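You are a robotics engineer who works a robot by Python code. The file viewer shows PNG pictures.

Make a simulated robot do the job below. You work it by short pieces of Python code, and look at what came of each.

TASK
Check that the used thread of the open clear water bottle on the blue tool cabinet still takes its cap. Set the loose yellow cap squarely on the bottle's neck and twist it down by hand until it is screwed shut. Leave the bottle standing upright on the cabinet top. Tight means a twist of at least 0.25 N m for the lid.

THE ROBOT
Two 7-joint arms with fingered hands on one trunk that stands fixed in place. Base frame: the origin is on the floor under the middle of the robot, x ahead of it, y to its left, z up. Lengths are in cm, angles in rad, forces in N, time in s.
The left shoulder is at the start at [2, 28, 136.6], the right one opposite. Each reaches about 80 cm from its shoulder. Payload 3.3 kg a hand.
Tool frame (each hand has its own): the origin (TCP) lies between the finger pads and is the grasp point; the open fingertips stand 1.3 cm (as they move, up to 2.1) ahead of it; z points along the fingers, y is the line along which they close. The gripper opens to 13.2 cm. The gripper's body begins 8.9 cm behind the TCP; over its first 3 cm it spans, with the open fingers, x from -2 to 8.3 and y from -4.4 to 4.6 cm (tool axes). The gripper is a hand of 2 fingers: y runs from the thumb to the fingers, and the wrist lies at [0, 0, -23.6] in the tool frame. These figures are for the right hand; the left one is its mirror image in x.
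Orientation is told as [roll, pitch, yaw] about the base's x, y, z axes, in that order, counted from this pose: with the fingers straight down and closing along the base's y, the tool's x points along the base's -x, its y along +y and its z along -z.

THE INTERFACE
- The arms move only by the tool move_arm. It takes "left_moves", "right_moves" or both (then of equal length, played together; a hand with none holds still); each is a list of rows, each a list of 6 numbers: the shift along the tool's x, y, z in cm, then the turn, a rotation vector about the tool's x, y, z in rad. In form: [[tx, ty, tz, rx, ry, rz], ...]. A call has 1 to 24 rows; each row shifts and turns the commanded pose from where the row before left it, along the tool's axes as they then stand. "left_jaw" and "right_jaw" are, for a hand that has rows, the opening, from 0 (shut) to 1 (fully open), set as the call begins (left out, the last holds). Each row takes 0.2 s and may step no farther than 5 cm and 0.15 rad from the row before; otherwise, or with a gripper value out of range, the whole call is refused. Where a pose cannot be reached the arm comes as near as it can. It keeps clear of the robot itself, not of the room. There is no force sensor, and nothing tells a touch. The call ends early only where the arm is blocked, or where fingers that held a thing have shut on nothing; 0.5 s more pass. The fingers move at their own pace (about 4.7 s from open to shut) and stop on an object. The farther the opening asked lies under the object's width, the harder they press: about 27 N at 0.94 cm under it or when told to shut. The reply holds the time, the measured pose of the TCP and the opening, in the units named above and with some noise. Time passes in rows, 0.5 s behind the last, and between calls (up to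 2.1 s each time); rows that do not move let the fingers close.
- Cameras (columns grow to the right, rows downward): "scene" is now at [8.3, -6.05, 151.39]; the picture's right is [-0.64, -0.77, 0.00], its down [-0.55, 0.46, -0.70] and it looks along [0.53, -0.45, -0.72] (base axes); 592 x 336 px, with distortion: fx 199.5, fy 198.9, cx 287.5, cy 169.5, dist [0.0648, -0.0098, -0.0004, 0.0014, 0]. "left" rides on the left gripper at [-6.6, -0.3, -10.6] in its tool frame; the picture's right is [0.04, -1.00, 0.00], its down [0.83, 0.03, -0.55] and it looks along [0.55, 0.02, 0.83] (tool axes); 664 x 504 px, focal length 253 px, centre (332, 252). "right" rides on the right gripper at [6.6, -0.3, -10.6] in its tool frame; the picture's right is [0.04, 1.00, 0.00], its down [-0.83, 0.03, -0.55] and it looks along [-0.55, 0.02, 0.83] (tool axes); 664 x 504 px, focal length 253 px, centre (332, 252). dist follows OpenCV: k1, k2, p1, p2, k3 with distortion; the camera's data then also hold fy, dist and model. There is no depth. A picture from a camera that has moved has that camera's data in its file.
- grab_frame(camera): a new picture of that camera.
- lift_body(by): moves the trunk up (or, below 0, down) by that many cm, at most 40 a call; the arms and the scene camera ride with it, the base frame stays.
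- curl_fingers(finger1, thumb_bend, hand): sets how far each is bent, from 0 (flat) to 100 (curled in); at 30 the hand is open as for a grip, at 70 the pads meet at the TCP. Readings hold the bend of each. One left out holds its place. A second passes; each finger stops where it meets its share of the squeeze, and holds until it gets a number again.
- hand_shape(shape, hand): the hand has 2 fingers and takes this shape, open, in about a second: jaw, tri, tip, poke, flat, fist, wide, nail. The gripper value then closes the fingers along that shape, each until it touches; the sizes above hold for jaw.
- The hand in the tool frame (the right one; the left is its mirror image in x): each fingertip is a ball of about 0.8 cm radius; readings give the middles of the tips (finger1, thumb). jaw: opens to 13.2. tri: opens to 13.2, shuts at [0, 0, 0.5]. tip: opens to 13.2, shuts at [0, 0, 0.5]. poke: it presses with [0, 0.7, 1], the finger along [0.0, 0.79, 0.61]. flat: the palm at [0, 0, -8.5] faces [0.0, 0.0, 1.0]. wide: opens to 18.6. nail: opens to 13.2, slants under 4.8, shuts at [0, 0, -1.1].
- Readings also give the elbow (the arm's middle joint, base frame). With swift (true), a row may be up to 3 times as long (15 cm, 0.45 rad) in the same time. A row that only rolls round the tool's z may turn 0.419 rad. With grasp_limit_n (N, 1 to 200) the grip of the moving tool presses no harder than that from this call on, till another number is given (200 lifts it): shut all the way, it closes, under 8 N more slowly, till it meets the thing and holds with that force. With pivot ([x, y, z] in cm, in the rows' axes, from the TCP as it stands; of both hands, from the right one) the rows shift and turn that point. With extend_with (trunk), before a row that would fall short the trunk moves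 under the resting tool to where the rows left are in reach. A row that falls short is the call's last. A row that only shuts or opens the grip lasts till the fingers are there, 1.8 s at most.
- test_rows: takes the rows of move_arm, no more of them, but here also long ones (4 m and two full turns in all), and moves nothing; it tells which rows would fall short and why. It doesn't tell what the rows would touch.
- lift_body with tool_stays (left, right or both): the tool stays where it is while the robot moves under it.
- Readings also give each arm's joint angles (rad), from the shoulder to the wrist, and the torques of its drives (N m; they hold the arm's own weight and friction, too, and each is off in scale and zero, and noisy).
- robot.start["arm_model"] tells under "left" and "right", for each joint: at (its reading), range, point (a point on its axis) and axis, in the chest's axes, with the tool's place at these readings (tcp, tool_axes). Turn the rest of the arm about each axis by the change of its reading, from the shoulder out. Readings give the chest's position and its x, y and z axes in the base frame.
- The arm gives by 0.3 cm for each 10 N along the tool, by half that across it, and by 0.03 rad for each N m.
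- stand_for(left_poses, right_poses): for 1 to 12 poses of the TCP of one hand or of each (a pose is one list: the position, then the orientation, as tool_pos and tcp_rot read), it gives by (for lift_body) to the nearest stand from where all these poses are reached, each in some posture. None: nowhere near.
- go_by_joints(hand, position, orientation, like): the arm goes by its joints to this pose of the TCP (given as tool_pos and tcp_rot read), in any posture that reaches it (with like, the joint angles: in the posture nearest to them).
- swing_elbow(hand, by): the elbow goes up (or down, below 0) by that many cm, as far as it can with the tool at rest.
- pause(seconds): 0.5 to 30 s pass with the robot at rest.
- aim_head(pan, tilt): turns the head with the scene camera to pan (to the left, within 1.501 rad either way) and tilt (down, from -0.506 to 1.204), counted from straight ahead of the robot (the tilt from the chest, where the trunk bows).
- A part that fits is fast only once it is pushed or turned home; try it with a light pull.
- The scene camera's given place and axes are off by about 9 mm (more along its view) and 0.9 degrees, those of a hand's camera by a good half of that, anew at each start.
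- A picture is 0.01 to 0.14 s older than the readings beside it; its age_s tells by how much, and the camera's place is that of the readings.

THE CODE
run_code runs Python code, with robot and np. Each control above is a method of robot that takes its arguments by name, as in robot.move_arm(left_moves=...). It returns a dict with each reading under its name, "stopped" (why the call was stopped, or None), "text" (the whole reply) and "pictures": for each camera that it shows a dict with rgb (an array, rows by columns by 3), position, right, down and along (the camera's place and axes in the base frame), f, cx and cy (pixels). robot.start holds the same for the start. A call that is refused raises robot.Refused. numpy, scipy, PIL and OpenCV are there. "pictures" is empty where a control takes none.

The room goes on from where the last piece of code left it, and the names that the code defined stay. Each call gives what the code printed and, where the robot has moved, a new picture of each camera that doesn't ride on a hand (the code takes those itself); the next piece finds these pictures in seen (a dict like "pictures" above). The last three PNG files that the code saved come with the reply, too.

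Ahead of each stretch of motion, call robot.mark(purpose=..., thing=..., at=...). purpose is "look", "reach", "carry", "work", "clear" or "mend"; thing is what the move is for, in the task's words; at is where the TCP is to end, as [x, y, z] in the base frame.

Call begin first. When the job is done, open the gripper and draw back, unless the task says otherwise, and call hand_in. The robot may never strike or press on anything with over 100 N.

Request:
begin()

```text
The code runs in /workdir/runs/start0.
t: 0.0
left_tool_pos: [28.15, -3.85, 140.02]
left_tcp_rot: [0.002, 0.002, 0.0]
left_width: 13.18
left_shape: jaw
left_bend: [30.0, 30.0]
left_fingertips: [[0.01, 7.46, 0.53], [0.01, -7.52, 0.44]]
left_joint angles: [2.887, -0.304, -2.293, 1.229, 0.002, 1.517, -0.681]
left_joint torques: [6.7, 7.74, 0.22, -4.59, -0.05, 0.02, 0.0]
left_elbow: [10.57, 17.01, 162.47]
right_tool_pos: [29.96, -36.38, 133.06]
right_tcp_rot: [0.003, 0.0, 0.0]
right_width: 13.18
right_shape: jaw
right_bend: [30.0, 30.0]
right_fingertips: [[0.01, 7.43, 0.49], [0.02, -7.36, 0.49]]
right_joint angles: [-0.157, 2.559, 0.55, 1.895, -1.349, 0.976, 0.82]
right_joint torques: [6.15, 4.34, 2.32, -4.01, -0.01, 0.13, 0.07]
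right_elbow: [8.16, -42.88, 161.03]
trunk travel left (down, up): [-64.7, 11.4]
chest position: [0.3, -0.21, 136.49]
chest axes: [[1.0, 0.0004, -0.0044], [-0.0004, 1.0, 0.0019], [0.0044, -0.0019, 1.0]]
head pan, tilt: [-0.698, 0.796]
at 0 s; pictures: scene
```

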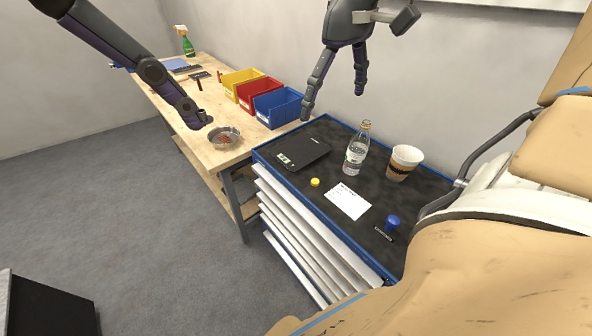

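```python
from PIL import Image
import pprint
s=robot.start
for k,v in s.items():
    if k not in('pictures','text'): print(k, v)
def info(p): 
    return {k:(np.round(v,4).tolist() if k!='rgb' and not isinstance(v,str) else (v if isinstance(v,str) else v.shape)) for k,v in p.items()}
print(info(s['pictures']['scene']))
P={}
for c in ['scene','left','right']:
    r=robot.grab_frame(camera=c)
    P[c]=r['pictures'][c]
    print(c,info(P[c]))
Image.fromarray(P['scene']['rgb']).crop((230,80,470,290)).resize((1200,1050),Image.BICUBIC).save('a.png')
Image.fromarray(P['left']['rgb']).save('l.png')
Image.fromarray(P['right']['rgb']).save('r.png')
```

```text
stopped None
t 0.0
left_tool_pos [28.15, -3.85, 140.02]
left_tcp_rot [0.002, 0.002, 0.0]
left_width 13.18
left_shape jaw
left_bend [30.0, 30.0]
left_fingertips [[0.01, 7.46, 0.53], [0.01, -7.52, 0.44]]
left_joint angles [2.887, -0.304, -2.293, 1.229, 0.002, 1.517, -0.681]
left_joint torques [6.7, 7.74, 0.22, -4.59, -0.05, 0.02, 0.0]
left_elbow [10.57, 17.01, 162.47]
right_tool_pos [29.96, -36.38, 133.06]
right_tcp_rot [0.003, 0.0, 0.0]
right_width 13.18
right_shape jaw
right_bend [30.0, 30.0]
right_fingertips [[0.01, 7.43, 0.49], [0.02, -7.36, 0.49]]
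right_joint angles [-0.157, 2.559, 0.55, 1.895, -1.349, 0.976, 0.82]
right_joint torques [6.15, 4.34, 2.32, -4.01, -0.01, 0.13, 0.07]
right_elbow [8.16, -42.88, 161.03]
trunk travel left (down, up) [-64.7, 11.4]
chest position [0.3, -0.21, 136.49]
chest axes [[1.0, 0.0004, -0.0044], [-0.0004, 1.0, 0.0019], [0.0044, -0.0019, 1.0]]
head pan, tilt [-0.698, 0.796]
arm_model {'left': {'at': [2.88712, -0.30316, -2.29389, 1.22941, 0.00262, 1.51617, -0.68085], 'range': [[-1.15192, 2.96706], [-0.40143, 2.56563], [-2.56563, 2.56563], [0.03491, 2.51327], [-1.46608, 1.46608], [-2.00713, 2.00713], [-3.00197, 3.00197]], 'point': [[1.68, 21.67, 0.05], [1.68, 28.28, 0.04], [3.76, 25.69, 8.12], [10.28, 17.61, 25.89], [22.85, 2.16, 27.75], [27.3, -3.33, 27.41], [27.33, -3.34, 21.91]], 'axis': [[0.0, -1.0, 0.0019], [-0.9684, 0.0005, 0.2495], [-0.2382, 0.2968, -0.9248], [0.7753, 0.6315, 0.003], [-0.0285, 0.0398, -0.9988], [0.7769, 0.6296, 0.0029], [-0.0058, 0.0026, 1.0]], 'slides': [False, False, False, False, False, False, False], 'tcp': [27.44, -3.39, 3.77], 'tool_axes': [[-1.0, -0.0001, -0.0058], [-0.0001, 1.0, -0.0026], [0.0058, -0.0026, -1.0]]}, 'right': {'at': [-0.15778, 2.55883, 0.5496, 1.89473, -1.34879, 0.97512, 0.81961], 'range': [[-1.15192, 2.96706], [-0.40143, 2.56563], [-2.56563, 2.56563], [0.03491, 2.51327], [-1.46608, 1.46608], [-2.00713, 2.00713], [-3.00197, 3.00197]], 'point': [[1.68, -21.16, 0.13], [1.68, -27.77, 0.15], [2.81, -32.56, 7.36], [7.96, -42.51, 24.62], [24.94, -31.94, 24.61], [29.25, -35.95, 20.67], [29.28, -35.96, 15.17]], 'axis': [[0.0, -1.0, 0.0019], [-0.9879, 0.0003, 0.1548], [0.1293, -0.5488, 0.8259], [-0.4433, 0.713, 0.5432], [0.4049, -0.3814, 0.831], [0.6825, 0.7309, 0.0029], [0.0063, -0.0019, -1.0]], 'slides': [False, False, False, False, False, False,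 False], 'tcp': [29.4, -35.99, -2.96], 'tool_axes': [[-1.0, 0.0, -0.0063], [0.0, 1.0, -0.0019], [0.0063, -0.0019, -1.0]]}}
{'position': [8.3, -6.05, 151.39], 'right': [-0.6422, -0.7666, 0.0], 'down': [-0.5493, 0.4601, -0.6975], 'along': [0.5347, -0.4479, -0.7166], 'f': 199.5, 'cx': 287.5, 'cy': 169.5, 'fy': 198.9, 'dist': [0.0648, -0.0098, -0.0004, 0.0014, 0.0], 'model': 'radial', 'age_s': 0.031, 'rgb': (336, 592, 3)}
scene {'position': [8.3, -6.05, 151.39], 'right': [-0.6422, -0.7666, 0.0], 'down': [-0.5493, 0.4601, -0.6975], 'along': [0.5347, -0.4479, -0.7166], 'f': 199.5, 'cx': 287.5, 'cy': 169.5, 'fy': 198.9, 'dist': [0.0648, -0.0098, -0.0004, 0.0014, 0.0], 'model': 'radial', 'age_s': 0.031, 'rgb': (336, 592, 3)}
left {'position': [34.81, -4.11, 150.5], 'right': [-0.0398, -0.9992, -0.0002], 'down': [-0.8318, 0.033, 0.5541], 'along': [-0.5536, 0.0221, -0.8324], 'f': 253.0, 'cx': 332.0, 'cy': 252.0, 'age_s': 0.017, 'rgb': (504, 664, 3)}
right {'position': [23.2, -36.8, 143.53], 'right': [-0.0409, 0.9991, 0.0021], 'down': [0.8328, 0.0329, 0.5526], 'along': [0.552, 0.0243, -0.8335], 'f': 253.0, 'cx': 332.0, 'cy': 252.0, 'age_s': 0.048, 'rgb': (504, 664, 3)}
at 0 s; pictures: a.png, l.png, r.png
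```

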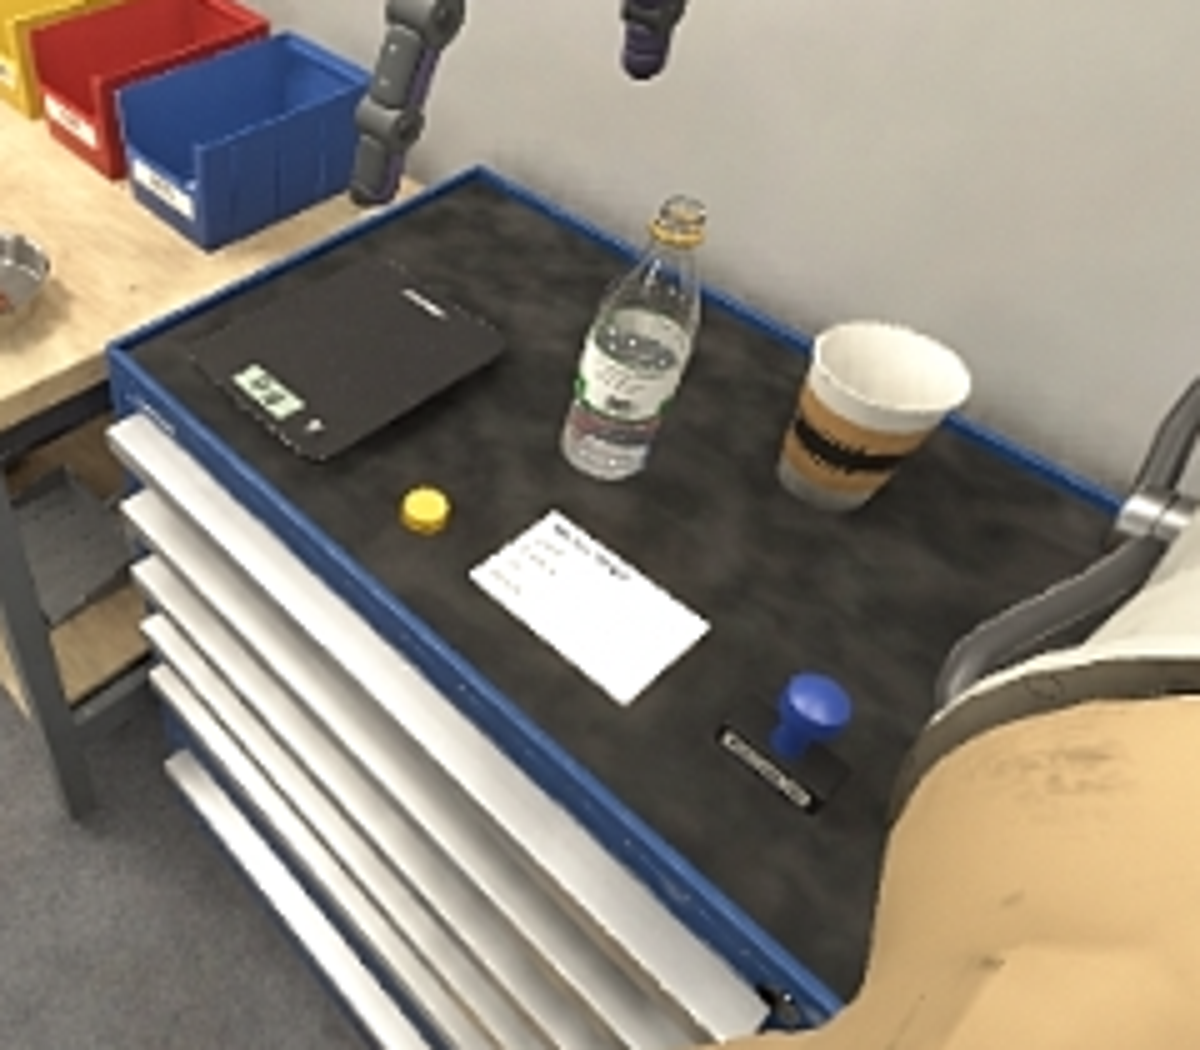

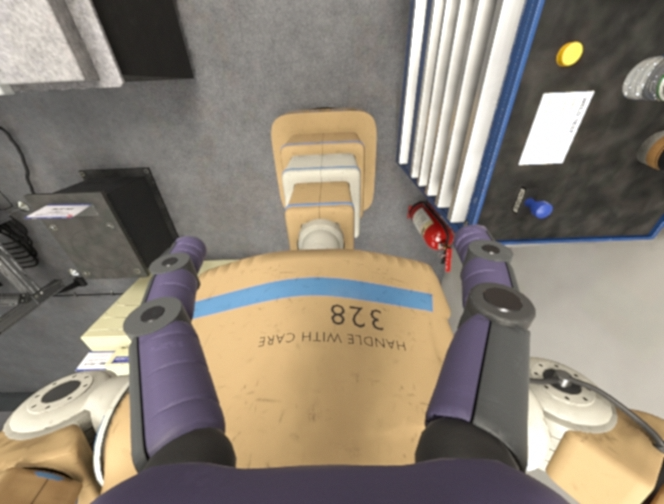

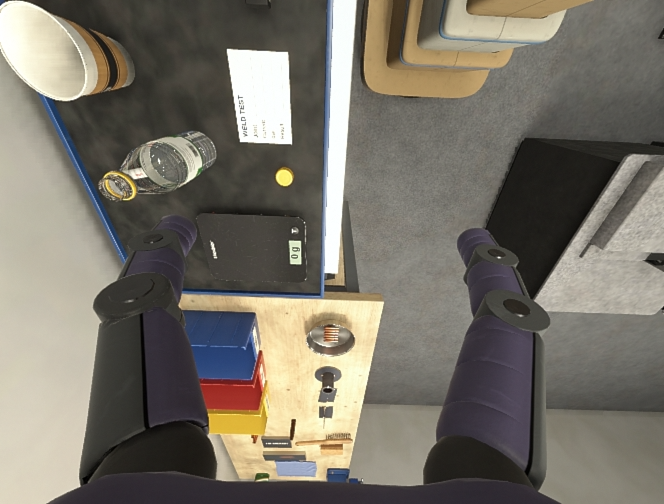

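```python
import cv2
from scipy.spatial.transform import Rotation as Rot
from PIL import ImageDraw
def K(p): return np.array([[p['f'],0,p['cx']],[0,p.get('fy',p['f']),p['cy']],[0,0,1.]])
def CR(p): return np.array([p['right'],p['down'],p['along']],float).T
def ray(p,uv):
    d=np.array(p.get('dist',[0]*5),float)
    xy=cv2.undistortPoints(np.array([[uv]],float),K(p),d)[0,0]
    v=CR(p)@np.array([xy[0],xy[1],1.]); return np.array(p['position'],float),v/np.linalg.norm(v)
def proj(p,X):
    X=np.atleast_2d(np.array(X,float)); Xc=(X-np.array(p['position']))@CR(p)
    uv,_=cv2.projectPoints(Xc,np.zeros(3),np.zeros(3),K(p),np.array(p.get('dist',[0]*5),float)); return uv[:,0]
def tri(*obs):
    A=np.zeros((3,3));b=np.zeros(3);rs=[ray(p,uv) for p,uv in obs]
    for o,d in rs:
        M=np.eye(3)-np.outer(d,d);A+=M;b+=M@o
    X=np.linalg.solve(A,b)
    return X.round(2),[round(float(np.linalg.norm(np.cross(X-o,d))),2) for o,d in rs]
def onz(p,uv,z):
    o,d=ray(p,uv); return (o+d*(z-o[2])/d[2]).round(2)
def zoom(p,box,name,sc=None,marks=(),lines=()):
    x0,y0,x1,y1=box; sc=sc or max(1,int(1000/max(x1-x0,y1-y0)))
    im=Image.fromarray(p['rgb']).crop(box).resize(((x1-x0)*sc,(y1-y0)*sc),Image.BICUBIC)
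    d=ImageDraw.Draw(im)
    st=10 if (x1-x0)<160 else (20 if x1-x0<330 else 50)
    T=lambda u,v:((u-x0+.5)*sc,(v-y0+.5)*sc)
    for u in range((x0//st+1)*st,x1,st): a=T(u,0)[0]; d.line([a,0,a,8],fill='red'); d.text((a+2,8),str(u),fill='red')
    for v in range((y0//st+1)*st,y1,st): a=T(0,v)[1]; d.line([0,a,8,a],fill='red'); d.text((10,a-5),str(v),fill='red')
    for u,v in marks: a,b=T(u,v); d.ellipse([a-2,b-2,a+2,b+2],fill='magenta')
    for L in lines: d.line([T(*q) for q in L],fill='cyan')
    im.save(name)
P0=dict(P)
zoom(P['right'],(85,110,315,230),'a.png',5)
zoom(P['left'],(504,20,664,180),'b.png',6)
zoom(P['scene'],(300,110,400,230),'c.png',8)
```

```text
at 0 s; pictures: a.png, b.png, c.png
```

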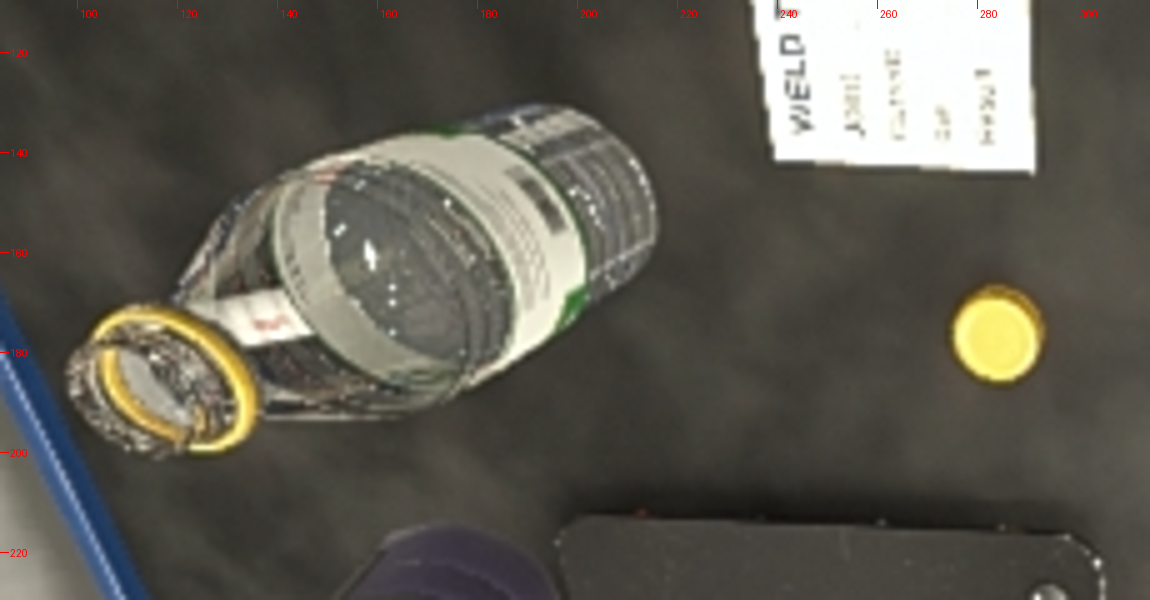

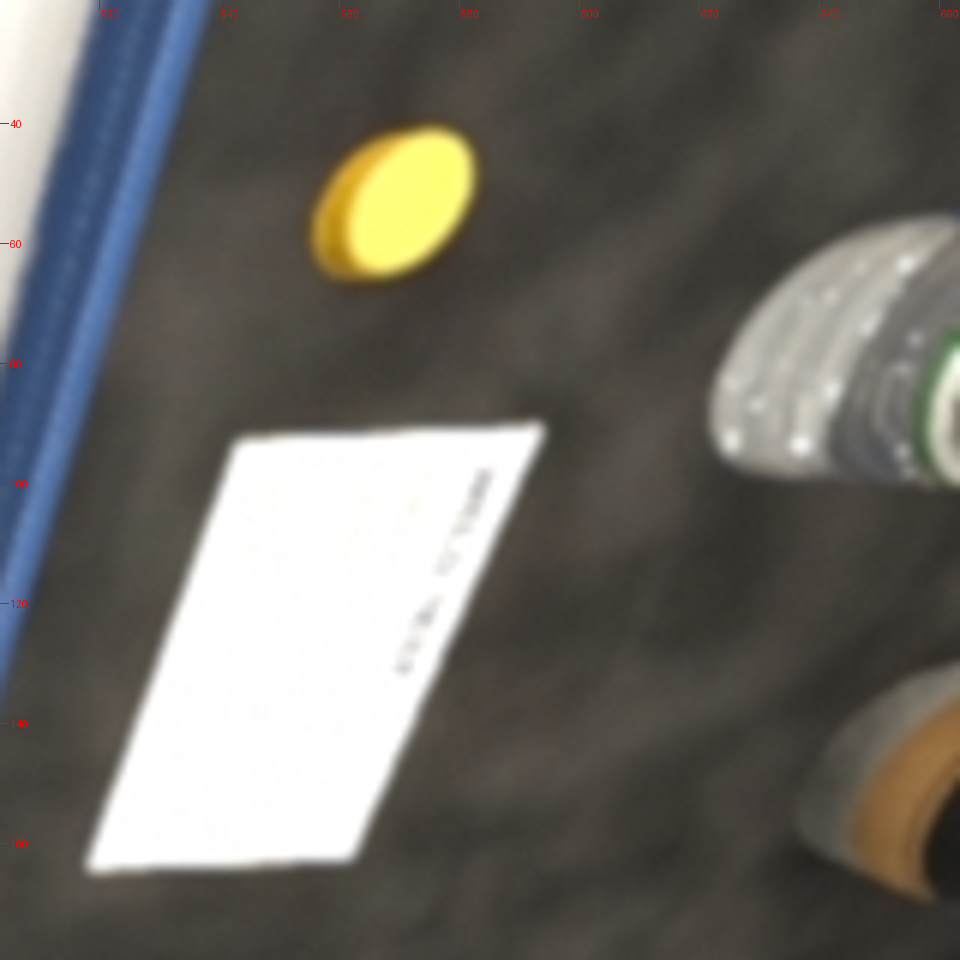

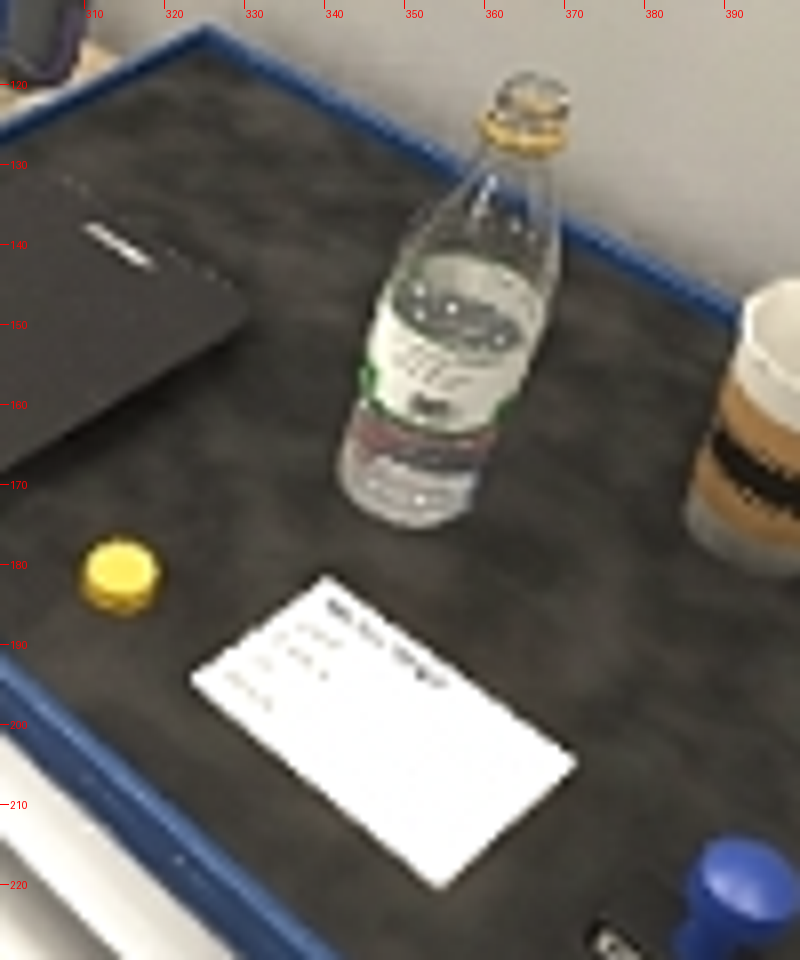

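```python
S,L,R=P['scene'],P['left'],P['right']
print('cap top',tri((S,(314.7,180.3)),(L,(571.9,53)),(R,(284,177.3))))
print('cap top LR',tri((L,(571.9,53)),(R,(284,177.3))))
print('card1',tri((S,(340.1,181.2)),(L,(594.3,89.8)),(R,(239.7,141.4))), tri((L,(594.3,89.8)),(R,(239.7,141.4))))
print('card2',tri((S,(323.1,194)),(L,(542.7,92.5)),(R,(291.6,143.9))),tri((L,(542.7,92.5)),(R,(291.6,143.9))))
print('card3',tri((S,(354.5,220.5)),(L,(517.6,164.8)),(R,(289,52))))
print('card4',tri((S,(371.8,204.8)),(L,(562.7,162.6)),(R,(227,49))))
print('neck top',tri((S,(366,121.5)),(R,(111,189.5))))
print('ring',tri((S,(365,125.3)),(R,(119.5,185))))
print('stamp top',tri((S,(393,219.5)),(L,(543,209))))
print('cup top',tri((S,(407.5,154.5)),(R,(40,50))))
```

```text
cap top (array([ 37.94, -44.51,  96.85]), [0.64, 0.48, 0.47])
cap top LR (array([ 37.77, -44.94,  96.32]), [0.31, 0.31])
card1 (array([ 32.34, -52.08,  95.71]), [0.61, 0.42, 0.48]) (array([ 32.14, -52.71,  94.91]), [0.25, 0.25])
card2 (array([ 32.36, -43.05,  95.48]), [0.59, 0.5, 0.46]) (array([ 32.15, -43.48,  94.74]), [0.32, 0.32])
card3 (array([ 19.37, -42.92,  95.6 ]), [0.43, 0.44, 0.36])
card4 (array([ 19.41, -52.06,  95.7 ]), [0.43, 0.36, 0.33])
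neck top (array([ 34.17, -60.23, 116.66]), [0.48, 0.48])
ring (array([ 34.11, -60.24, 115.31]), [0.46, 0.46])
stamp top (array([ 11.97, -45.96, 102.96]), [0.04, 0.04])
cup top (array([ 21.6 , -70.5 , 105.78]), [0.47, 0.47])
at 0 s; pictures: none, as the robot has not moved
```

```python
R0=np.diag([-1.,1,-1])
def rpy2R(rpy): return Rot.from_euler('xyz',rpy).as_matrix()@R0
def R2rpy(Rm): return Rot.from_matrix(Rm@R0.T).as_euler('xyz')
AM=s['arm_model']
def fk(hand,q,chest=None,cax=None,full=False):
    m=AM[hand]; T=np.eye(4); pts=[]
    for i in range(7):
        a=np.array(m['axis'][i]);a/=np.linalg.norm(a);p=np.array(m['point'][i])
        pts.append(T[:3,:3]@p+T[:3,3])
        Ri=Rot.from_rotvec(a*(q[i]-m['at'][i])).as_matrix();Ti=np.eye(4);Ti[:3,:3]=Ri;Ti[:3,3]=p-Ri@p;T=T@Ti
    c=np.array(s['chest position'] if chest is None else chest);A=np.array(s['chest axes'] if cax is None else cax).T
    pos=c+A@(T[:3,:3]@np.array(m['tcp'])+T[:3,3]);Rm=A@T[:3,:3]@np.array(m['tool_axes']).T
    return (pos,Rm,[c+A@p for p in pts]) if full else (pos,Rm)
print(fk('right',s['right_joint angles']))
r=robot.grab_frame(camera='right'); print(r.keys()); print(r['text'])
for n,uv in dict(frontfar=(324,294),frontnear=(329,5),back=(118,262),back2=(47,110),sc1=(196,214),sc2=(305,217),sc3=(306,280),base=(198,149)).items(): print(n,onz(R,uv,95))
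def side(yaw,pitch=0,up=1):
    z=np.array([np.cos(yaw)*np.cos(pitch),np.sin(yaw)*np.cos(pitch),-np.sin(pitch)]); y=up*np.array([-np.sin(yaw),np.cos(yaw),0]); return np.array([np.cross(y,z),y,z]).T
for pos in [(34,-60.5,104),(36,-50,104),(37,-45,104),(37,-42,104),(30,-41,104),(36,-40,104)]:
    for yaw in (-1.0,-1.15,-1.3):
        try: 
            o=robot.stand_for(left_poses=[list(pos)+R2rpy(side(yaw,0.15)).tolist()]); print(pos,yaw,o['text'])
        except Exception as e: print(e)
```

```text
(array([ 29.68312202, -36.16219932, 133.355987  ]), array([[-1.00002758e+00, -3.49818149e-04,  1.98483412e-03],
       [-3.28928605e-04,  1.00000359e+00,  2.83999819e-04],
       [-1.98416912e-03,  2.81559993e-04, -1.00003113e+00]]))
dict_keys(['stopped', 'text', 'taken', 'pictures'])
taken
frontfar [ 68.44 -36.92  95.  ]
frontnear [ 13.99 -37.5   95.  ]
back [ 60.16 -85.69  95.  ]
back2 [ 28.73 -84.21  95.  ]
sc1 [ 46.94 -64.18  95.  ]
sc2 [ 46.72 -41.43  95.  ]
sc3 [ 63.93 -41.49  95.  ]
base [ 33.95 -60.54  95.  ]
(34, -60.5, 104) -1.0 by: None
(34, -60.5, 104) -1.15 by: None
(34, -60.5, 104) -1.3 by: None
(36, -50, 104) -1.0 by: None
(36, -50, 104) -1.15 by: None
(36, -50, 104) -1.3 by: None
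(37, -45, 104) -1.0 by: None
(37, -45, 104) -1.15 by: None
(37, -45, 104) -1.3 by: None
(37, -42, 104) -1.0 by: None
(37, -42, 104) -1.15 by: None
(37, -42, 104) -1.3 by: None
(30, -41, 104) -1.0 by: None
(30, -41, 104) -1.15 by: None
(30, -41, 104) -1.3 by: None
(36, -40, 104) -1.0 by: None
(36, -40, 104) -1.15 by: None
(36, -40, 104) -1.3 by: None
at 0 s; pictures: scene
```

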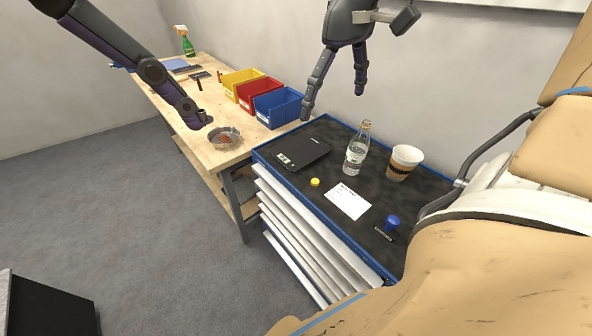

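```python
for pos in [(20,-41,104),(26,-40,104),(32,-36,104),(34,-32,104),(36,-28,104),(36,-22,104)]:
    out=[]
    for yaw in (-0.9,-1.2,-1.5,-1.8):
      for up in (1,-1):
        o=robot.stand_for(left_poses=[list(pos)+R2rpy(side(yaw,0.15,up)).tolist()]); out.append((yaw,up,o['by']))
    print(pos,out)
for pos in [(37.8,-44.7,96.5),(34,-60.5,116),(34,-60.5,124)]:
    print(pos,[robot.stand_for(right_poses=[list(pos)+[0,0,y]])['by'] for y in (-3,-2,-1,0,1,2,3)])
```

```text
(20, -41, 104) [(-0.9, 1, None), (-0.9, -1, None), (-1.2, 1, None), (-1.2, -1, None), (-1.5, 1, None), (-1.5, -1, None), (-1.8, 1, None), (-1.8, -1, None)]
(26, -40, 104) [(-0.9, 1, None), (-0.9, -1, None), (-1.2, 1, None), (-1.2, -1, None), (-1.5, 1, None), (-1.5, -1, None), (-1.8, 1, None), (-1.8, -1, None)]
(32, -36, 104) [(-0.9, 1, None), (-0.9, -1, None), (-1.2, 1, None), (-1.2, -1, None), (-1.5, 1, None), (-1.5, -1, None), (-1.8, 1, None), (-1.8, -1, None)]
(34, -32, 104) [(-0.9, 1, None), (-0.9, -1, None), (-1.2, 1, None), (-1.2, -1, None), (-1.5, 1, -30.0), (-1.5, -1, -30.0), (-1.8, 1, None), (-1.8, -1, None)]
(36, -28, 104) [(-0.9, 1, None), (-0.9, -1, None), (-1.2, 1, -30.0), (-1.2, -1, -20.0), (-1.5, 1, -30.0), (-1.5, -1, -30.0), (-1.8, 1, -30.0), (-1.8, -1, -30.0)]
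(36, -22, 104) [(-0.9, 1, -20.0), (-0.9, -1, -10.0), (-1.2, 1, -10.0), (-1.2, -1, -10.0), (-1.5, 1, -20.0), (-1.5, -1, -20.0), (-1.8, 1, -30.0), (-1.8, -1, -30.0)]
(37.8, -44.7, 96.5) [0.0, 0.0, 0.0, 0.0, 0.0, 0.0, 0.0]
(34, -60.5, 116) [0.0, 0.0, 0.0, 0.0, 0.0, 0.0, 0.0]
(34, -60.5, 124) [10.0, 10.0, 10.0, 10.0, 10.0, 10.0, 10.0]
at 0 s; pictures: scene
```

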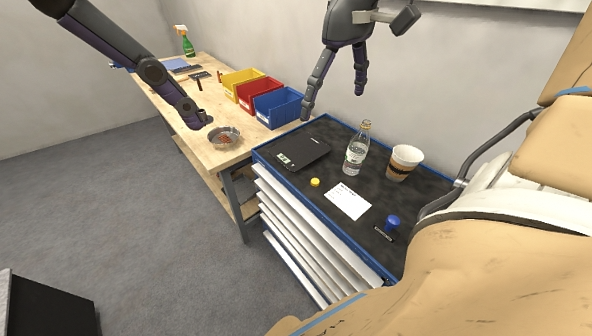

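```python
from scipy.optimize import least_squares
def ik(hand,pos,Rm,q0,dz=0,w=0.02):
    lo,hi=np.array(AM[hand]['range']).T; c=np.array(s['chest position'])+[0,0,dz]
    def f(q):
        p,Rq=fk(hand,q,c); return np.r_[p-pos,30*Rot.from_matrix(Rq@Rm.T).as_rotvec(),w*(q-q0)]
    o=least_squares(f,np.clip(q0,lo+1e-3,hi-1e-3),bounds=(lo,hi),max_nfev=60)
    return o.x,np.linalg.norm(o.fun[:6]),fk(hand,o.x,c,full=True)[2][3]
rng=np.random.default_rng(0)
lo,hi=np.array(AM['right']['range']).T
for dz in (0,10):
  for pos in [(37.8,-44.7,96.5),(37.8,-44.7,120),(34,-60.5,116),(34,-60.5,122)]:
    sols=[]
    for k in range(25):
        q,e,el=ik('right',np.array(pos),R0,np.array(s['right_joint angles']) if k==0 else rng.uniform(lo,hi),dz)
        if e<0.05: sols.append((min(np.min((q-lo)[:6]),np.min((hi-q)[:6])),q,el,k))
    print(dz,pos,len(sols))
    for m,q,el,k in sols[:1]+sorted(sols,key=lambda t:-t[0])[:3]: print('   ',k,round(m,2),q.round(2),el.round(0))
```

```text
0 (37.8, -44.7, 96.5) 13
    0 0.0 [-1.15  2.56  0.09  1.61 -0.32  0.31  0.96] [ 26. -44. 144.]
    24 0.36 [ 1.69 -0.04  2.2   1.53  0.95  0.14  1.65] [ 31. -29. 138.]
    23 0.31 [ 1.72 -0.02  2.26  1.54  0.89  0.16  1.62] [ 31. -30. 139.]
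    14 0.16 [ 1.46 -0.14  1.81  1.44  1.3  -0.08  1.84] [ 31. -27. 133.]
0 (37.8, -44.7, 120) 16
    0 0.13 [-0.56  2.44  0.37  1.66 -1.11  0.66  0.66] [ 16. -46. 154.]
    17 0.18 [2.47 0.01 2.39 1.73 0.63 0.78 1.41] [ 22. -30. 158.]
    6 0.17 [-0.64  2.35  0.56  1.62 -1.29  0.59  0.59] [ 17. -48. 152.]
    3 0.14 [-0.57  2.43  0.38  1.65 -1.12  0.66  0.66] [ 16. -46. 154.]
0 (34, -60.5, 116) 13
    0 0.28 [-0.59  2.28  0.01  1.31 -1.01  0.73  0.18] [ 15. -50. 151.]
    14 0.5 [2.23 0.39 2.06 1.33 0.95 0.75 1.33] [ 23. -41. 151.]
    3 0.32 [-0.62  2.23  0.13  1.27 -1.15  0.67  0.1 ] [ 15. -51. 150.]
    12 0.32 [2.36 0.43 2.25 1.41 0.58 0.84 1.11] [ 21. -42. 153.]
0 (34, -60.5, 122) 13
    0 0.15 [-0.51  2.41 -0.1   1.24 -1.04  0.91  0.13] [ 15. -48. 154.]
    11 0.42 [2.44 0.4  2.15 1.32 0.76 0.98 1.24] [ 20. -41. 155.]
    12 0.25 [2.53 0.43 2.31 1.38 0.39 1.02 1.01] [ 18. -42. 156.]
    7 0.21 [-0.55  2.36  0.04  1.17 -1.22  0.84  0.01] [ 15. -48. 153.]
10 (37.8, -44.7, 96.5) 15
    1 0.0 [ 0.64  0.06  0.45  0.94  1.47 -1.35  2.85] [ 21. -31. 125.]
    18 0.35 [ 0.38  0.19  0.6   1.21 -0.88 -1.66 -1.32] [ 15. -35. 121.]
    2 0.33 [ 0.34  0.16  0.28  1.29  0.5  -1.67 -2.39] [ 14. -33. 120.]
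    9 0.31 [ 1.21 -0.06  1.84  1.11  1.15 -0.2   2.09] [ 29. -29. 136.]
10 (37.8, -44.7, 120) 16
    0 0.22 [-0.8   2.35  0.39  1.72 -0.94  0.43  0.75] [ 19. -48. 159.]
    0 0.22 [-0.8   2.35  0.39  1.72 -0.94  0.43  0.75] [ 19. -48. 159.]
    6 0.21 [-0.79  2.35  0.38  1.72 -0.93  0.43  0.75] [ 19. -48. 160.]
    4 0.18 [ 2.18  0.94 -2.38  1.66 -1.24  0.32  0.64] [ 19. -50. 156.]
10 (34, -60.5, 116) 14
    0 0.3 [-0.86  2.15  0.16  1.32 -0.88  0.54  0.25] [ 16. -52. 155.]
    18 0.46 [1.92 0.42 2.09 1.28 1.01 0.48 1.39] [ 27. -42. 154.]
    24 0.37 [1.99 0.45 2.2  1.32 0.84 0.55 1.28] [ 26. -43. 155.]
    11 0.3 [-0.85  2.16  0.13  1.32 -0.85  0.55  0.27] [ 16. -52. 155.]
10 (34, -60.5, 122) 10
    0 0.35 [-0.67  2.22  0.06  1.33 -0.97  0.64  0.22] [ 15. -51. 159.]
    13 0.37 [2.05 0.39 1.99 1.29 1.1  0.59 1.42] [ 26. -41. 158.]
    0 0.35 [-0.67  2.22  0.06  1.33 -0.97  0.64  0.22] [ 15. -51. 159.]
    10 0.32 [-0.66  2.24  0.01  1.35 -0.91  0.66  0.25] [ 15. -51. 159.]
at 0 s; pictures: none, as the robot has not moved
```

```python
def Y(yaw): return rpy2R([0,0,yaw])
def rows_from(p0,Ra,poses):
    rows=[];p=np.array(p0,float);Rc=Ra
    for pn,Rn in poses:
        pn=np.array(pn,float); rows.append(np.r_[Rc.T@(pn-p),Rot.from_matrix(Rc.T@Rn).as_rotvec()].tolist()); p,Rc=pn,Rn
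    return rows
p0=np.array(s['right_tool_pos']);Ra=rpy2R(s['right_tcp_rot'])
def test(poses):
    o=robot.test_rows(right_moves=rows_from(p0,Ra,poses)); print(o['text']); print('--'); return o
o=test([((37.8,-44.7,115),Y(0)),((37.8,-44.7,104),Y(0)),((37.8,-44.7,99),Y(0)),((37.8,-44.7,96),Y(0))])
print(o.keys())
o=test([((37.8,-44.7,115),Y(0)),((37.8,-44.7,96),Y(0)),((37.8,-44.7,112),Y(0.3)),((36,-52,120),Y(1.5)),((34,-60.5,121),Y(2.8)),((34,-60.5,116),Y(2.8)),((34,-60.5,116),Y(0)),((34,-60.5,116),Y(-2.6))])
o=test([((36,-52,122),Y(1.5)),((34,-60.5,122),Y(2.8)),((34,-60.5,116),Y(2.8)),((34,-60.5,116),Y(0)),((34,-60.5,116),Y(-2.6))])
```

```text
every row is in reach
right fingertips at the last pose, as now bent (base frame): [[37.8, -37.3, 95.7], [37.8, -52.1, 95.8]]
--
dict_keys(['stopped', 'text', 'every row is in reach', 'right fingertips at the last pose, as now bent (base frame)', 'pictures'])
every row is in reach
right fingertips at the last pose, as now bent (base frame): [[37.8, -66.8, 115.8], [30.1, -54.2, 115.8]]
--
every row is in reach
right fingertips at the last pose, as now bent (base frame): [[37.8, -66.8, 115.8], [30.1, -54.2, 115.8]]
--
at 0 s; pictures: scene
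```

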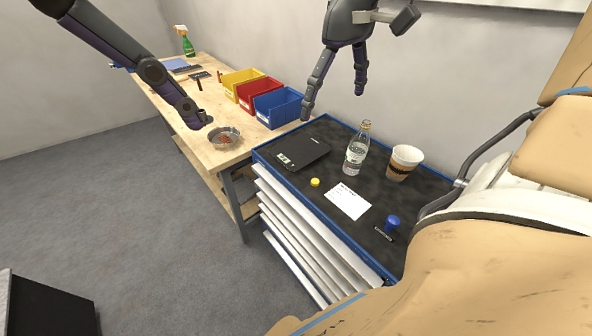

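```python
from scipy.spatial.transform import Slerp
from scipy.interpolate import PchipInterpolator
CMD={'p':np.array(s['right_tool_pos'],float),'R':Y(0),'yaw':0.}
LOG=[];SH=[]
def show(o,h='right'):
    print('t',o['t'],'stopped',o['stopped'])
    for k in ('tool_pos','tcp_rot','width','fingertips','joint angles','joint torques','elbow'): print('  ',k,o[h+'_'+k])
    print('   chest',o['chest position'],' cmd',CMD['p'].round(2),R2rpy(CMD['R']).round(3))
def run(poses,**kw):
    rows=rows_from(CMD['p'],CMD['R'],poses)
    o=robot.move_arm(right_moves=rows,**kw)
    CMD['p']=np.array(poses[-1][0],float);CMD['R']=poses[-1][1];LOG.append((o,CMD['p'].copy(),CMD['R'].copy()));show(o);return o
def ease(n): 
    t=np.arange(1,n+1)/n; return 0.4*t+0.6*(3*t**2-2*t**3)
def line(p,yaw=None,n=6):
    yaw=CMD['yaw'] if yaw is None else yaw; y0=CMD['yaw']
    return [(CMD['p']+(np.array(p)-CMD['p'])*u,Y(y0+(yaw-y0)*u)) for u in ease(n)],yaw
def go(p,yaw=None,n=6,**kw):
    ps,yaw=line(p,yaw,n); o=run(ps,**kw); CMD['yaw']=yaw; return o
def shot(name='r.png'):
    p=robot.grab_frame(camera='right')['pictures']['right']; SH.append((p,LOG[-1])); Image.fromarray(p['rgb']).save(name); return p
robot.mark(purpose='reach',thing='yellow cap',at=[37.8,-44.7,96.5])
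o=go([37.3,-44.0,110],n=9,right_jaw=0.45)
print(o['pictures'].keys())
R1=shot(); print(info(R1))
```

```text
t 3.0 stopped None
   tool_pos [37.29, -43.91, 110.21]
   tcp_rot [0.005, 0.0, 0.0]
   width 5.81
   fingertips [[0.04, 3.74, 0.5], [-0.02, -3.84, 0.53]]
   joint angles [-0.754, 2.344, 0.386, 1.787, -0.939, 0.412, 0.794]
   joint torques [9.87, 5.46, 3.35, -2.53, -0.05, 0.22, 0.04]
   elbow [18.3, -48.07, 150.24]
   chest [0.51, -0.44, 136.47]  cmd [ 37.3 -44.  110. ] [0. 0. 0.]
dict_keys([])
{'position': [30.48, -44.37, 120.81], 'right': [-0.0412, 0.9992, 0.0027], 'down': [0.833, 0.0328, 0.5524], 'along': [0.5518, 0.0251, -0.8336], 'f': 253.0, 'cx': 332.0, 'cy': 252.0, 'age_s': 0.042, 'rgb': (504, 664, 3)}
at 3 s; pictures: scene, r.png
```

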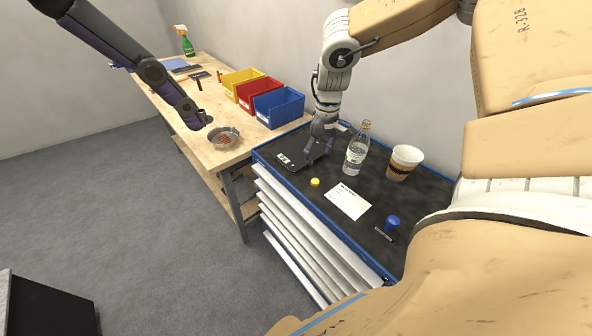

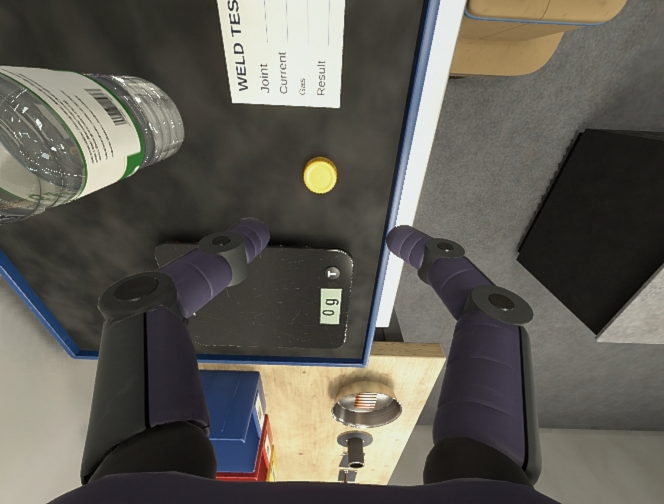

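```python
def circ(c,r,n=60,Rm=np.eye(3)):
    a=np.linspace(0,2*np.pi,n); return np.array(c)+r*np.c_[np.cos(a),np.sin(a),0*a]@Rm.T
def sph(p,c,r):
    d=np.array(c)-np.array(p['position']);D=np.linalg.norm(d);d/=D;u=np.cross(d,[0.3,1,0.1]);u/=np.linalg.norm(u);v=np.cross(d,u)
    return proj(p,circ(np.array(c)-d*r*r/D,r*np.sqrt(1-r*r/D/D),Rm=np.c_[u,v,d]))
Rc_t=np.array([[0.04,1,0],[-0.83,0.03,-0.55],[-0.55,0.02,0.83]]).T
print(rpy2R(o['right_tcp_rot']).T@CR(R1), rpy2R(o['right_tcp_rot']).T@(np.array(R1['position'])-o['right_tool_pos']))
print(rpy2R(s['right_tcp_rot']).T@CR(R), rpy2R(s['right_tcp_rot']).T@(np.array(R['position'])-s['right_tool_pos']))
for i in range(4): print(info(robot.grab_frame(camera='right')['pictures']['right']))
tips=[np.array(o['right_tool_pos'])+rpy2R(o['right_tcp_rot'])@np.array(t) for t in o['right_fingertips']]
zoom(R1,(215,90,445,290),'a.png',5,lines=[sph(R1,t,0.8) for t in tips])
zoom(R1,(290,145,350,205),'b.png',14)
print(tri((R,(284,177.3)),(R1,(320,177))))
print(tri((R,(239.7,141.4)),(R1,(232,102.3))),tri((R,(291.6,143.9)),(R1,(339.3,107))))
```

```text
[[ 0.0412     -0.833      -0.5518    ]
 [ 0.99920101  0.03556158  0.0209317 ]
 [ 0.00229601 -0.5522291   0.83371508]] [  6.81        -0.40699447 -10.60216749]
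[[ 4.09000000e-02 -8.32800000e-01 -5.52000000e-01]
 [ 9.99101804e-01  3.45576495e-02  2.17993944e-02]
 [ 8.97304954e-04 -5.52498813e-01  8.33569149e-01]] [  6.76        -0.38858816 -10.47121288]
{'position': [30.48, -44.37, 120.81], 'right': [-0.0412, 0.9992, 0.0027], 'down': [0.833, 0.0328, 0.5524], 'along': [0.5518, 0.0251, -0.8336], 'f': 253.0, 'cx': 332.0, 'cy': 252.0, 'age_s': 0.042, 'rgb': (504, 664, 3)}
{'position': [30.48, -44.37, 120.81], 'right': [-0.0412, 0.9992, 0.0027], 'down': [0.833, 0.0328, 0.5524], 'along': [0.5518, 0.0251, -0.8336], 'f': 253.0, 'cx': 332.0, 'cy': 252.0, 'age_s': 0.042, 'rgb': (504, 664, 3)}
{'position': [30.48, -44.37, 120.81], 'right': [-0.0412, 0.9992, 0.0027], 'down': [0.833, 0.0328, 0.5524], 'along': [0.5518, 0.0251, -0.8336], 'f': 253.0, 'cx': 332.0, 'cy': 252.0, 'age_s': 0.042, 'rgb': (504, 664, 3)}
{'position': [30.48, -44.37, 120.81], 'right': [-0.0412, 0.9992, 0.0027], 'down': [0.833, 0.0328, 0.5524], 'along': [0.5518, 0.0251, -0.8336], 'f': 253.0, 'cx': 332.0, 'cy': 252.0, 'age_s': 0.042, 'rgb': (504, 664, 3)}
(array([ 38.19, -45.17,  95.83]), [0.02, 0.02])
(array([ 32.03, -52.33,  96.75]), [0.1, 0.1]) (array([ 32.17, -43.54,  95.72]), [0.11, 0.11])
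at 3 s; pictures: a.png, b.png
```

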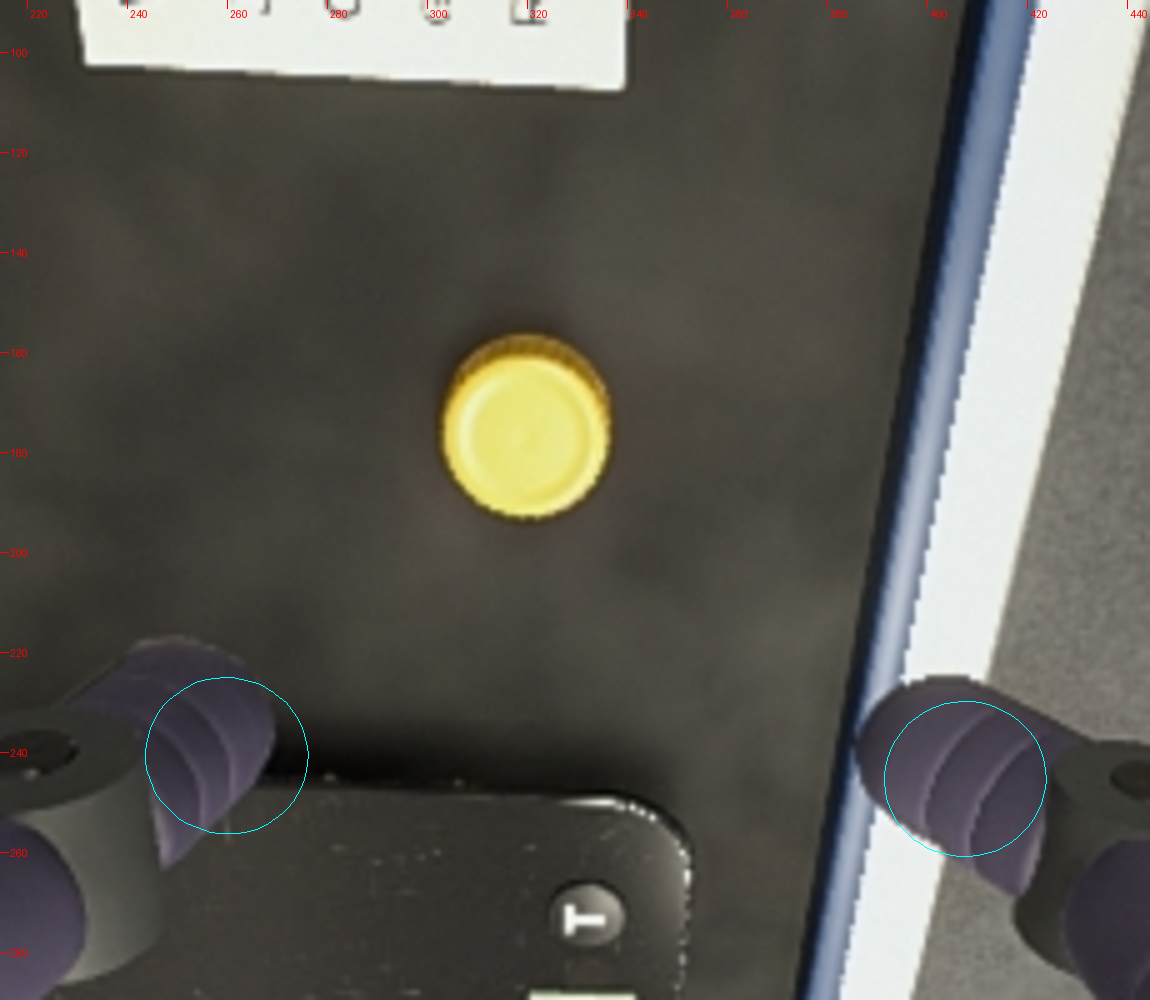

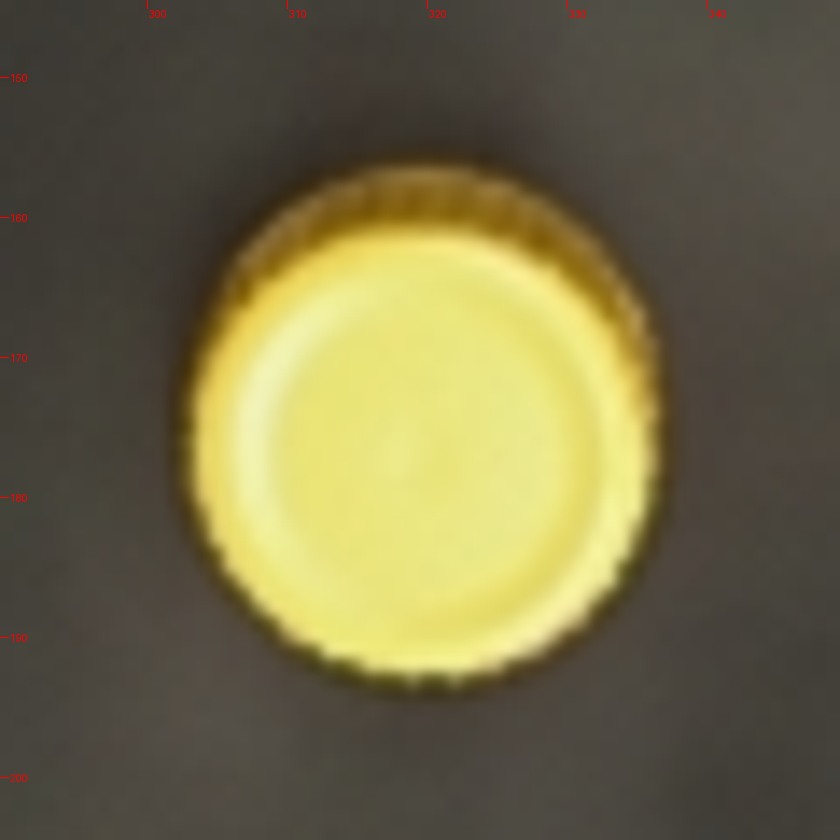

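```python
from scipy.ndimage import map_coordinates, gaussian_filter
def avgshot(n=4):
    ps=[robot.grab_frame(camera='right')['pictures']['right'] for i in range(n)]
    p=dict(ps[0]); p['rgb']=np.mean([q['rgb'] for q in ps],0).round().astype(np.uint8); return p
R1=avgshot(6)
def gam(p,g=0.55):
    q=dict(p); q['rgb']=(255*(p['rgb']/255.)**g).astype(np.uint8); return q
tips0=[np.array(s['right_tool_pos'])+rpy2R(s['right_tcp_rot'])@np.array(t) for t in s['right_fingertips']]
ims=[]
for p,c in ((R,(178,232)),(R,(474,245)),(R1,(250,235)),(R1,(402,241))):
    zoom(gam(p),(c[0]-30,c[1]-30,c[0]+30,c[1]+30),'t.png',9); ims.append(np.array(Image.open('t.png')))
Image.fromarray(np.vstack([np.hstack(ims[:2]),np.hstack(ims[2:])])).save('a.png')
import os; os.remove('t.png')
```

```text
at 3 s; pictures: a.png
```

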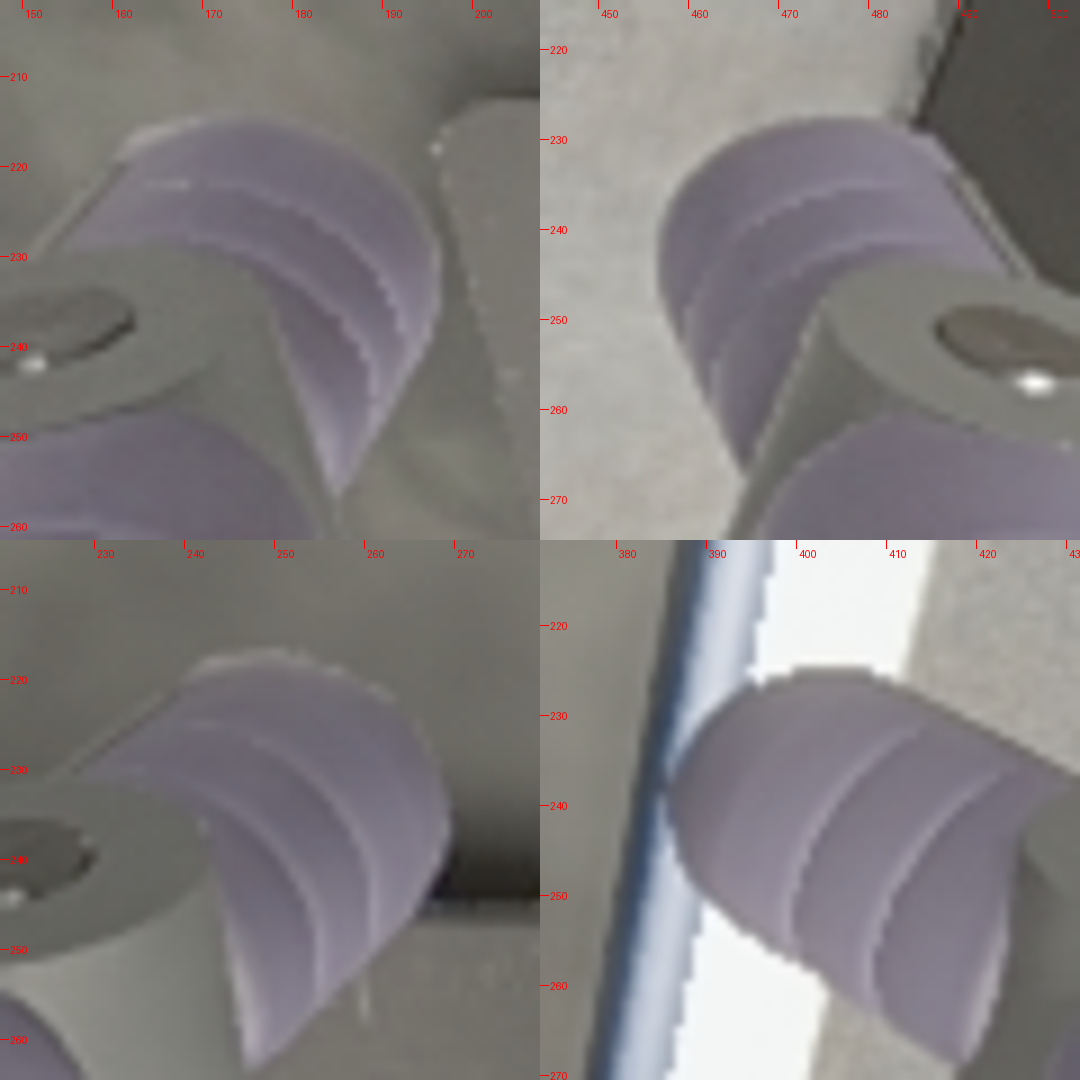

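```python
def zz(x0,y0,ox,oy,pts,sc=9): return np.array([(x0+(a-ox)/sc-.5,y0+(b-oy)/sc-.5) for a,b in pts])
TIP=[([0,-7.48,0.5],0.9,zz(148,202,0,0,[(230,116),(280,119),(330,135),(380,163),(415,200),(437,245),(441,285),(433,325)])),
([0,7.4,0.5],0.8,zz(444,215,540,0,[(880,120),(830,116),(780,121),(730,141),(690,173),(665,215),(658,260),(666,305)])),
([0,-3.82,0.5],0.9,zz(220,205,0,540,[(230,652),(280,649),(330,661),(380,691),(420,735),(443,780),(451,825),(442,865)])),
([0,3.73,0.5],0.8,zz(372,211,540,540,[(870,670),(820,667),(770,678),(725,703),(690,742),(668,790),(675,845),(700,895)]))]
RcT=Rot.from_matrix(np.array([[0.041,-0.8329,-0.5519],[0.99915,0.035,0.0214],[0.0015,-0.5523,0.8336]])).as_matrix(); pcT=np.array([6.6,-0.3,-10.6])
def gray(p): return cv2.cvtColor(p['rgb'],cv2.COLOR_RGB2GRAY)
def matches(pa,pb,z=95,up=1):
    # warp pa into pb's view by the plane z, then track
    q=np.array([[20,-40,z],[60,-40,z],[60,-70,z],[20,-70,z.]])
    def Hm(p):
        Rm=CR(p).T; return K(p)@np.c_[Rm[:,0],Rm[:,1],Rm@(np.array([0,0,z])-p['position'])]
    H=Hm(pb)@np.linalg.inv(Hm(pa))
    wa=cv2.warpPerspective(gray(pa),H,(664,504),flags=cv2.INTER_CUBIC); gb=gray(pb)
    return H,wa,gb
H,wa,gb=matches(R1,R)
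Image.fromarray(np.dstack([wa,gb,gb])).resize((1328,1008)).save('a.png')
def tipres(x):
    Rm=RcT@Rot.from_rotvec(x[3:6]).as_matrix();pc=pcT+x[:3];out=[]
    for c,r,pts in TIP:
        d=np.c_[(pts-[332,252])/253,np.ones(len(pts))]@Rm.T;d/=np.linalg.norm(d,axis=1)[:,None]
        out+=list(np.linalg.norm(np.cross(np.array(c)-pc,d),axis=1)-r)
    return np.array(out)
f=least_squares(lambda x:np.r_[tipres(x)/0.04,x[:3]/0.35,x[3:]/0.006],np.zeros(6)); print(f.x.round(4),tipres(f.x).round(2))
```

```text
Traceback (most recent call last):
  File "code11", line 11
    q=np.array([[20,-40,z],[60,-40,z],[60,-70,z],[20,-70,z.]])
                                                           ^
SyntaxError: invalid syntax
at 3 s; pictures: none, as the robot has not moved
```

```python
def zz(x0,y0,ox,oy,pts,sc=9): return np.array([(x0+(a-ox)/sc-.5,y0+(b-oy)/sc-.5) for a,b in pts])
TIP=[([0,-7.48,0.5],0.9,zz(148,202,0,0,[(230,116),(280,119),(330,135),(380,163),(415,200),(437,245),(441,285),(433,325)])),
([0,7.4,0.5],0.8,zz(444,215,540,0,[(880,120),(830,116),(780,121),(730,141),(690,173),(665,215),(658,260),(666,305)])),
([0,-3.82,0.5],0.9,zz(220,205,0,540,[(230,652),(280,649),(330,661),(380,691),(420,735),(443,780),(451,825),(442,865)])),
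([0,3.73,0.5],0.8,zz(372,211,540,540,[(870,670),(820,667),(770,678),(725,703),(690,742),(668,790),(675,845),(700,895)]))]
RcT=Rot.from_matrix(np.array([[0.041,-0.8329,-0.5519],[0.99915,0.035,0.0214],[0.0015,-0.5523,0.8336]])).as_matrix(); pcT=np.array([6.6,-0.3,-10.6])
def gray(p): return cv2.cvtColor(p['rgb'],cv2.COLOR_RGB2GRAY)
def Hm(p,z=95):
    Rm=CR(p).T; return K(p)@np.c_[Rm[:,0],Rm[:,1],Rm@(np.array([0,0,z])-p['position'])]
def warp(pa,pb,z=95):
    H=Hm(pb,z)@np.linalg.inv(Hm(pa,z))
    return H,cv2.warpPerspective(gray(pa),H,(664,504),flags=cv2.INTER_CUBIC),gray(pb)
H,wa,gb=warp(R1,R)
Image.fromarray(np.dstack([wa,gb,gb])).resize((1328,1008)).save('a.png')
def tipres(x):
    Rm=RcT@Rot.from_rotvec(x[3:6]).as_matrix();pc=pcT+x[:3];out=[]
    for c,r,pts in TIP:
        d=np.c_[(pts-[332,252])/253,np.ones(len(pts))]@Rm.T;d/=np.linalg.norm(d,axis=1)[:,None]
        out+=list(np.linalg.norm(np.cross(np.array(c)-pc,d),axis=1)-r)
    return np.array(out)
f=least_squares(lambda x:np.r_[tipres(x)/0.04,x[:3]/0.35,x[3:]/0.006],np.zeros(6)); print(f.x.round(4),tipres(f.x).round(2))
```

```text
[-0.2141  0.2444  0.211  -0.0004  0.0013  0.0013] [-0.01 -0.01 -0.01  0.    0.01  0.01  0.   -0.01  0.01 -0.01 -0.01 -0.
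  0.01  0.01  0.    0.01  0.03  0.02  0.   -0.02 -0.02 -0.    0.01 -0.
  0.02 -0.   -0.02 -0.02 -0.01  0.02 -0.01 -0.01]
at 3 s; pictures: a.png
```

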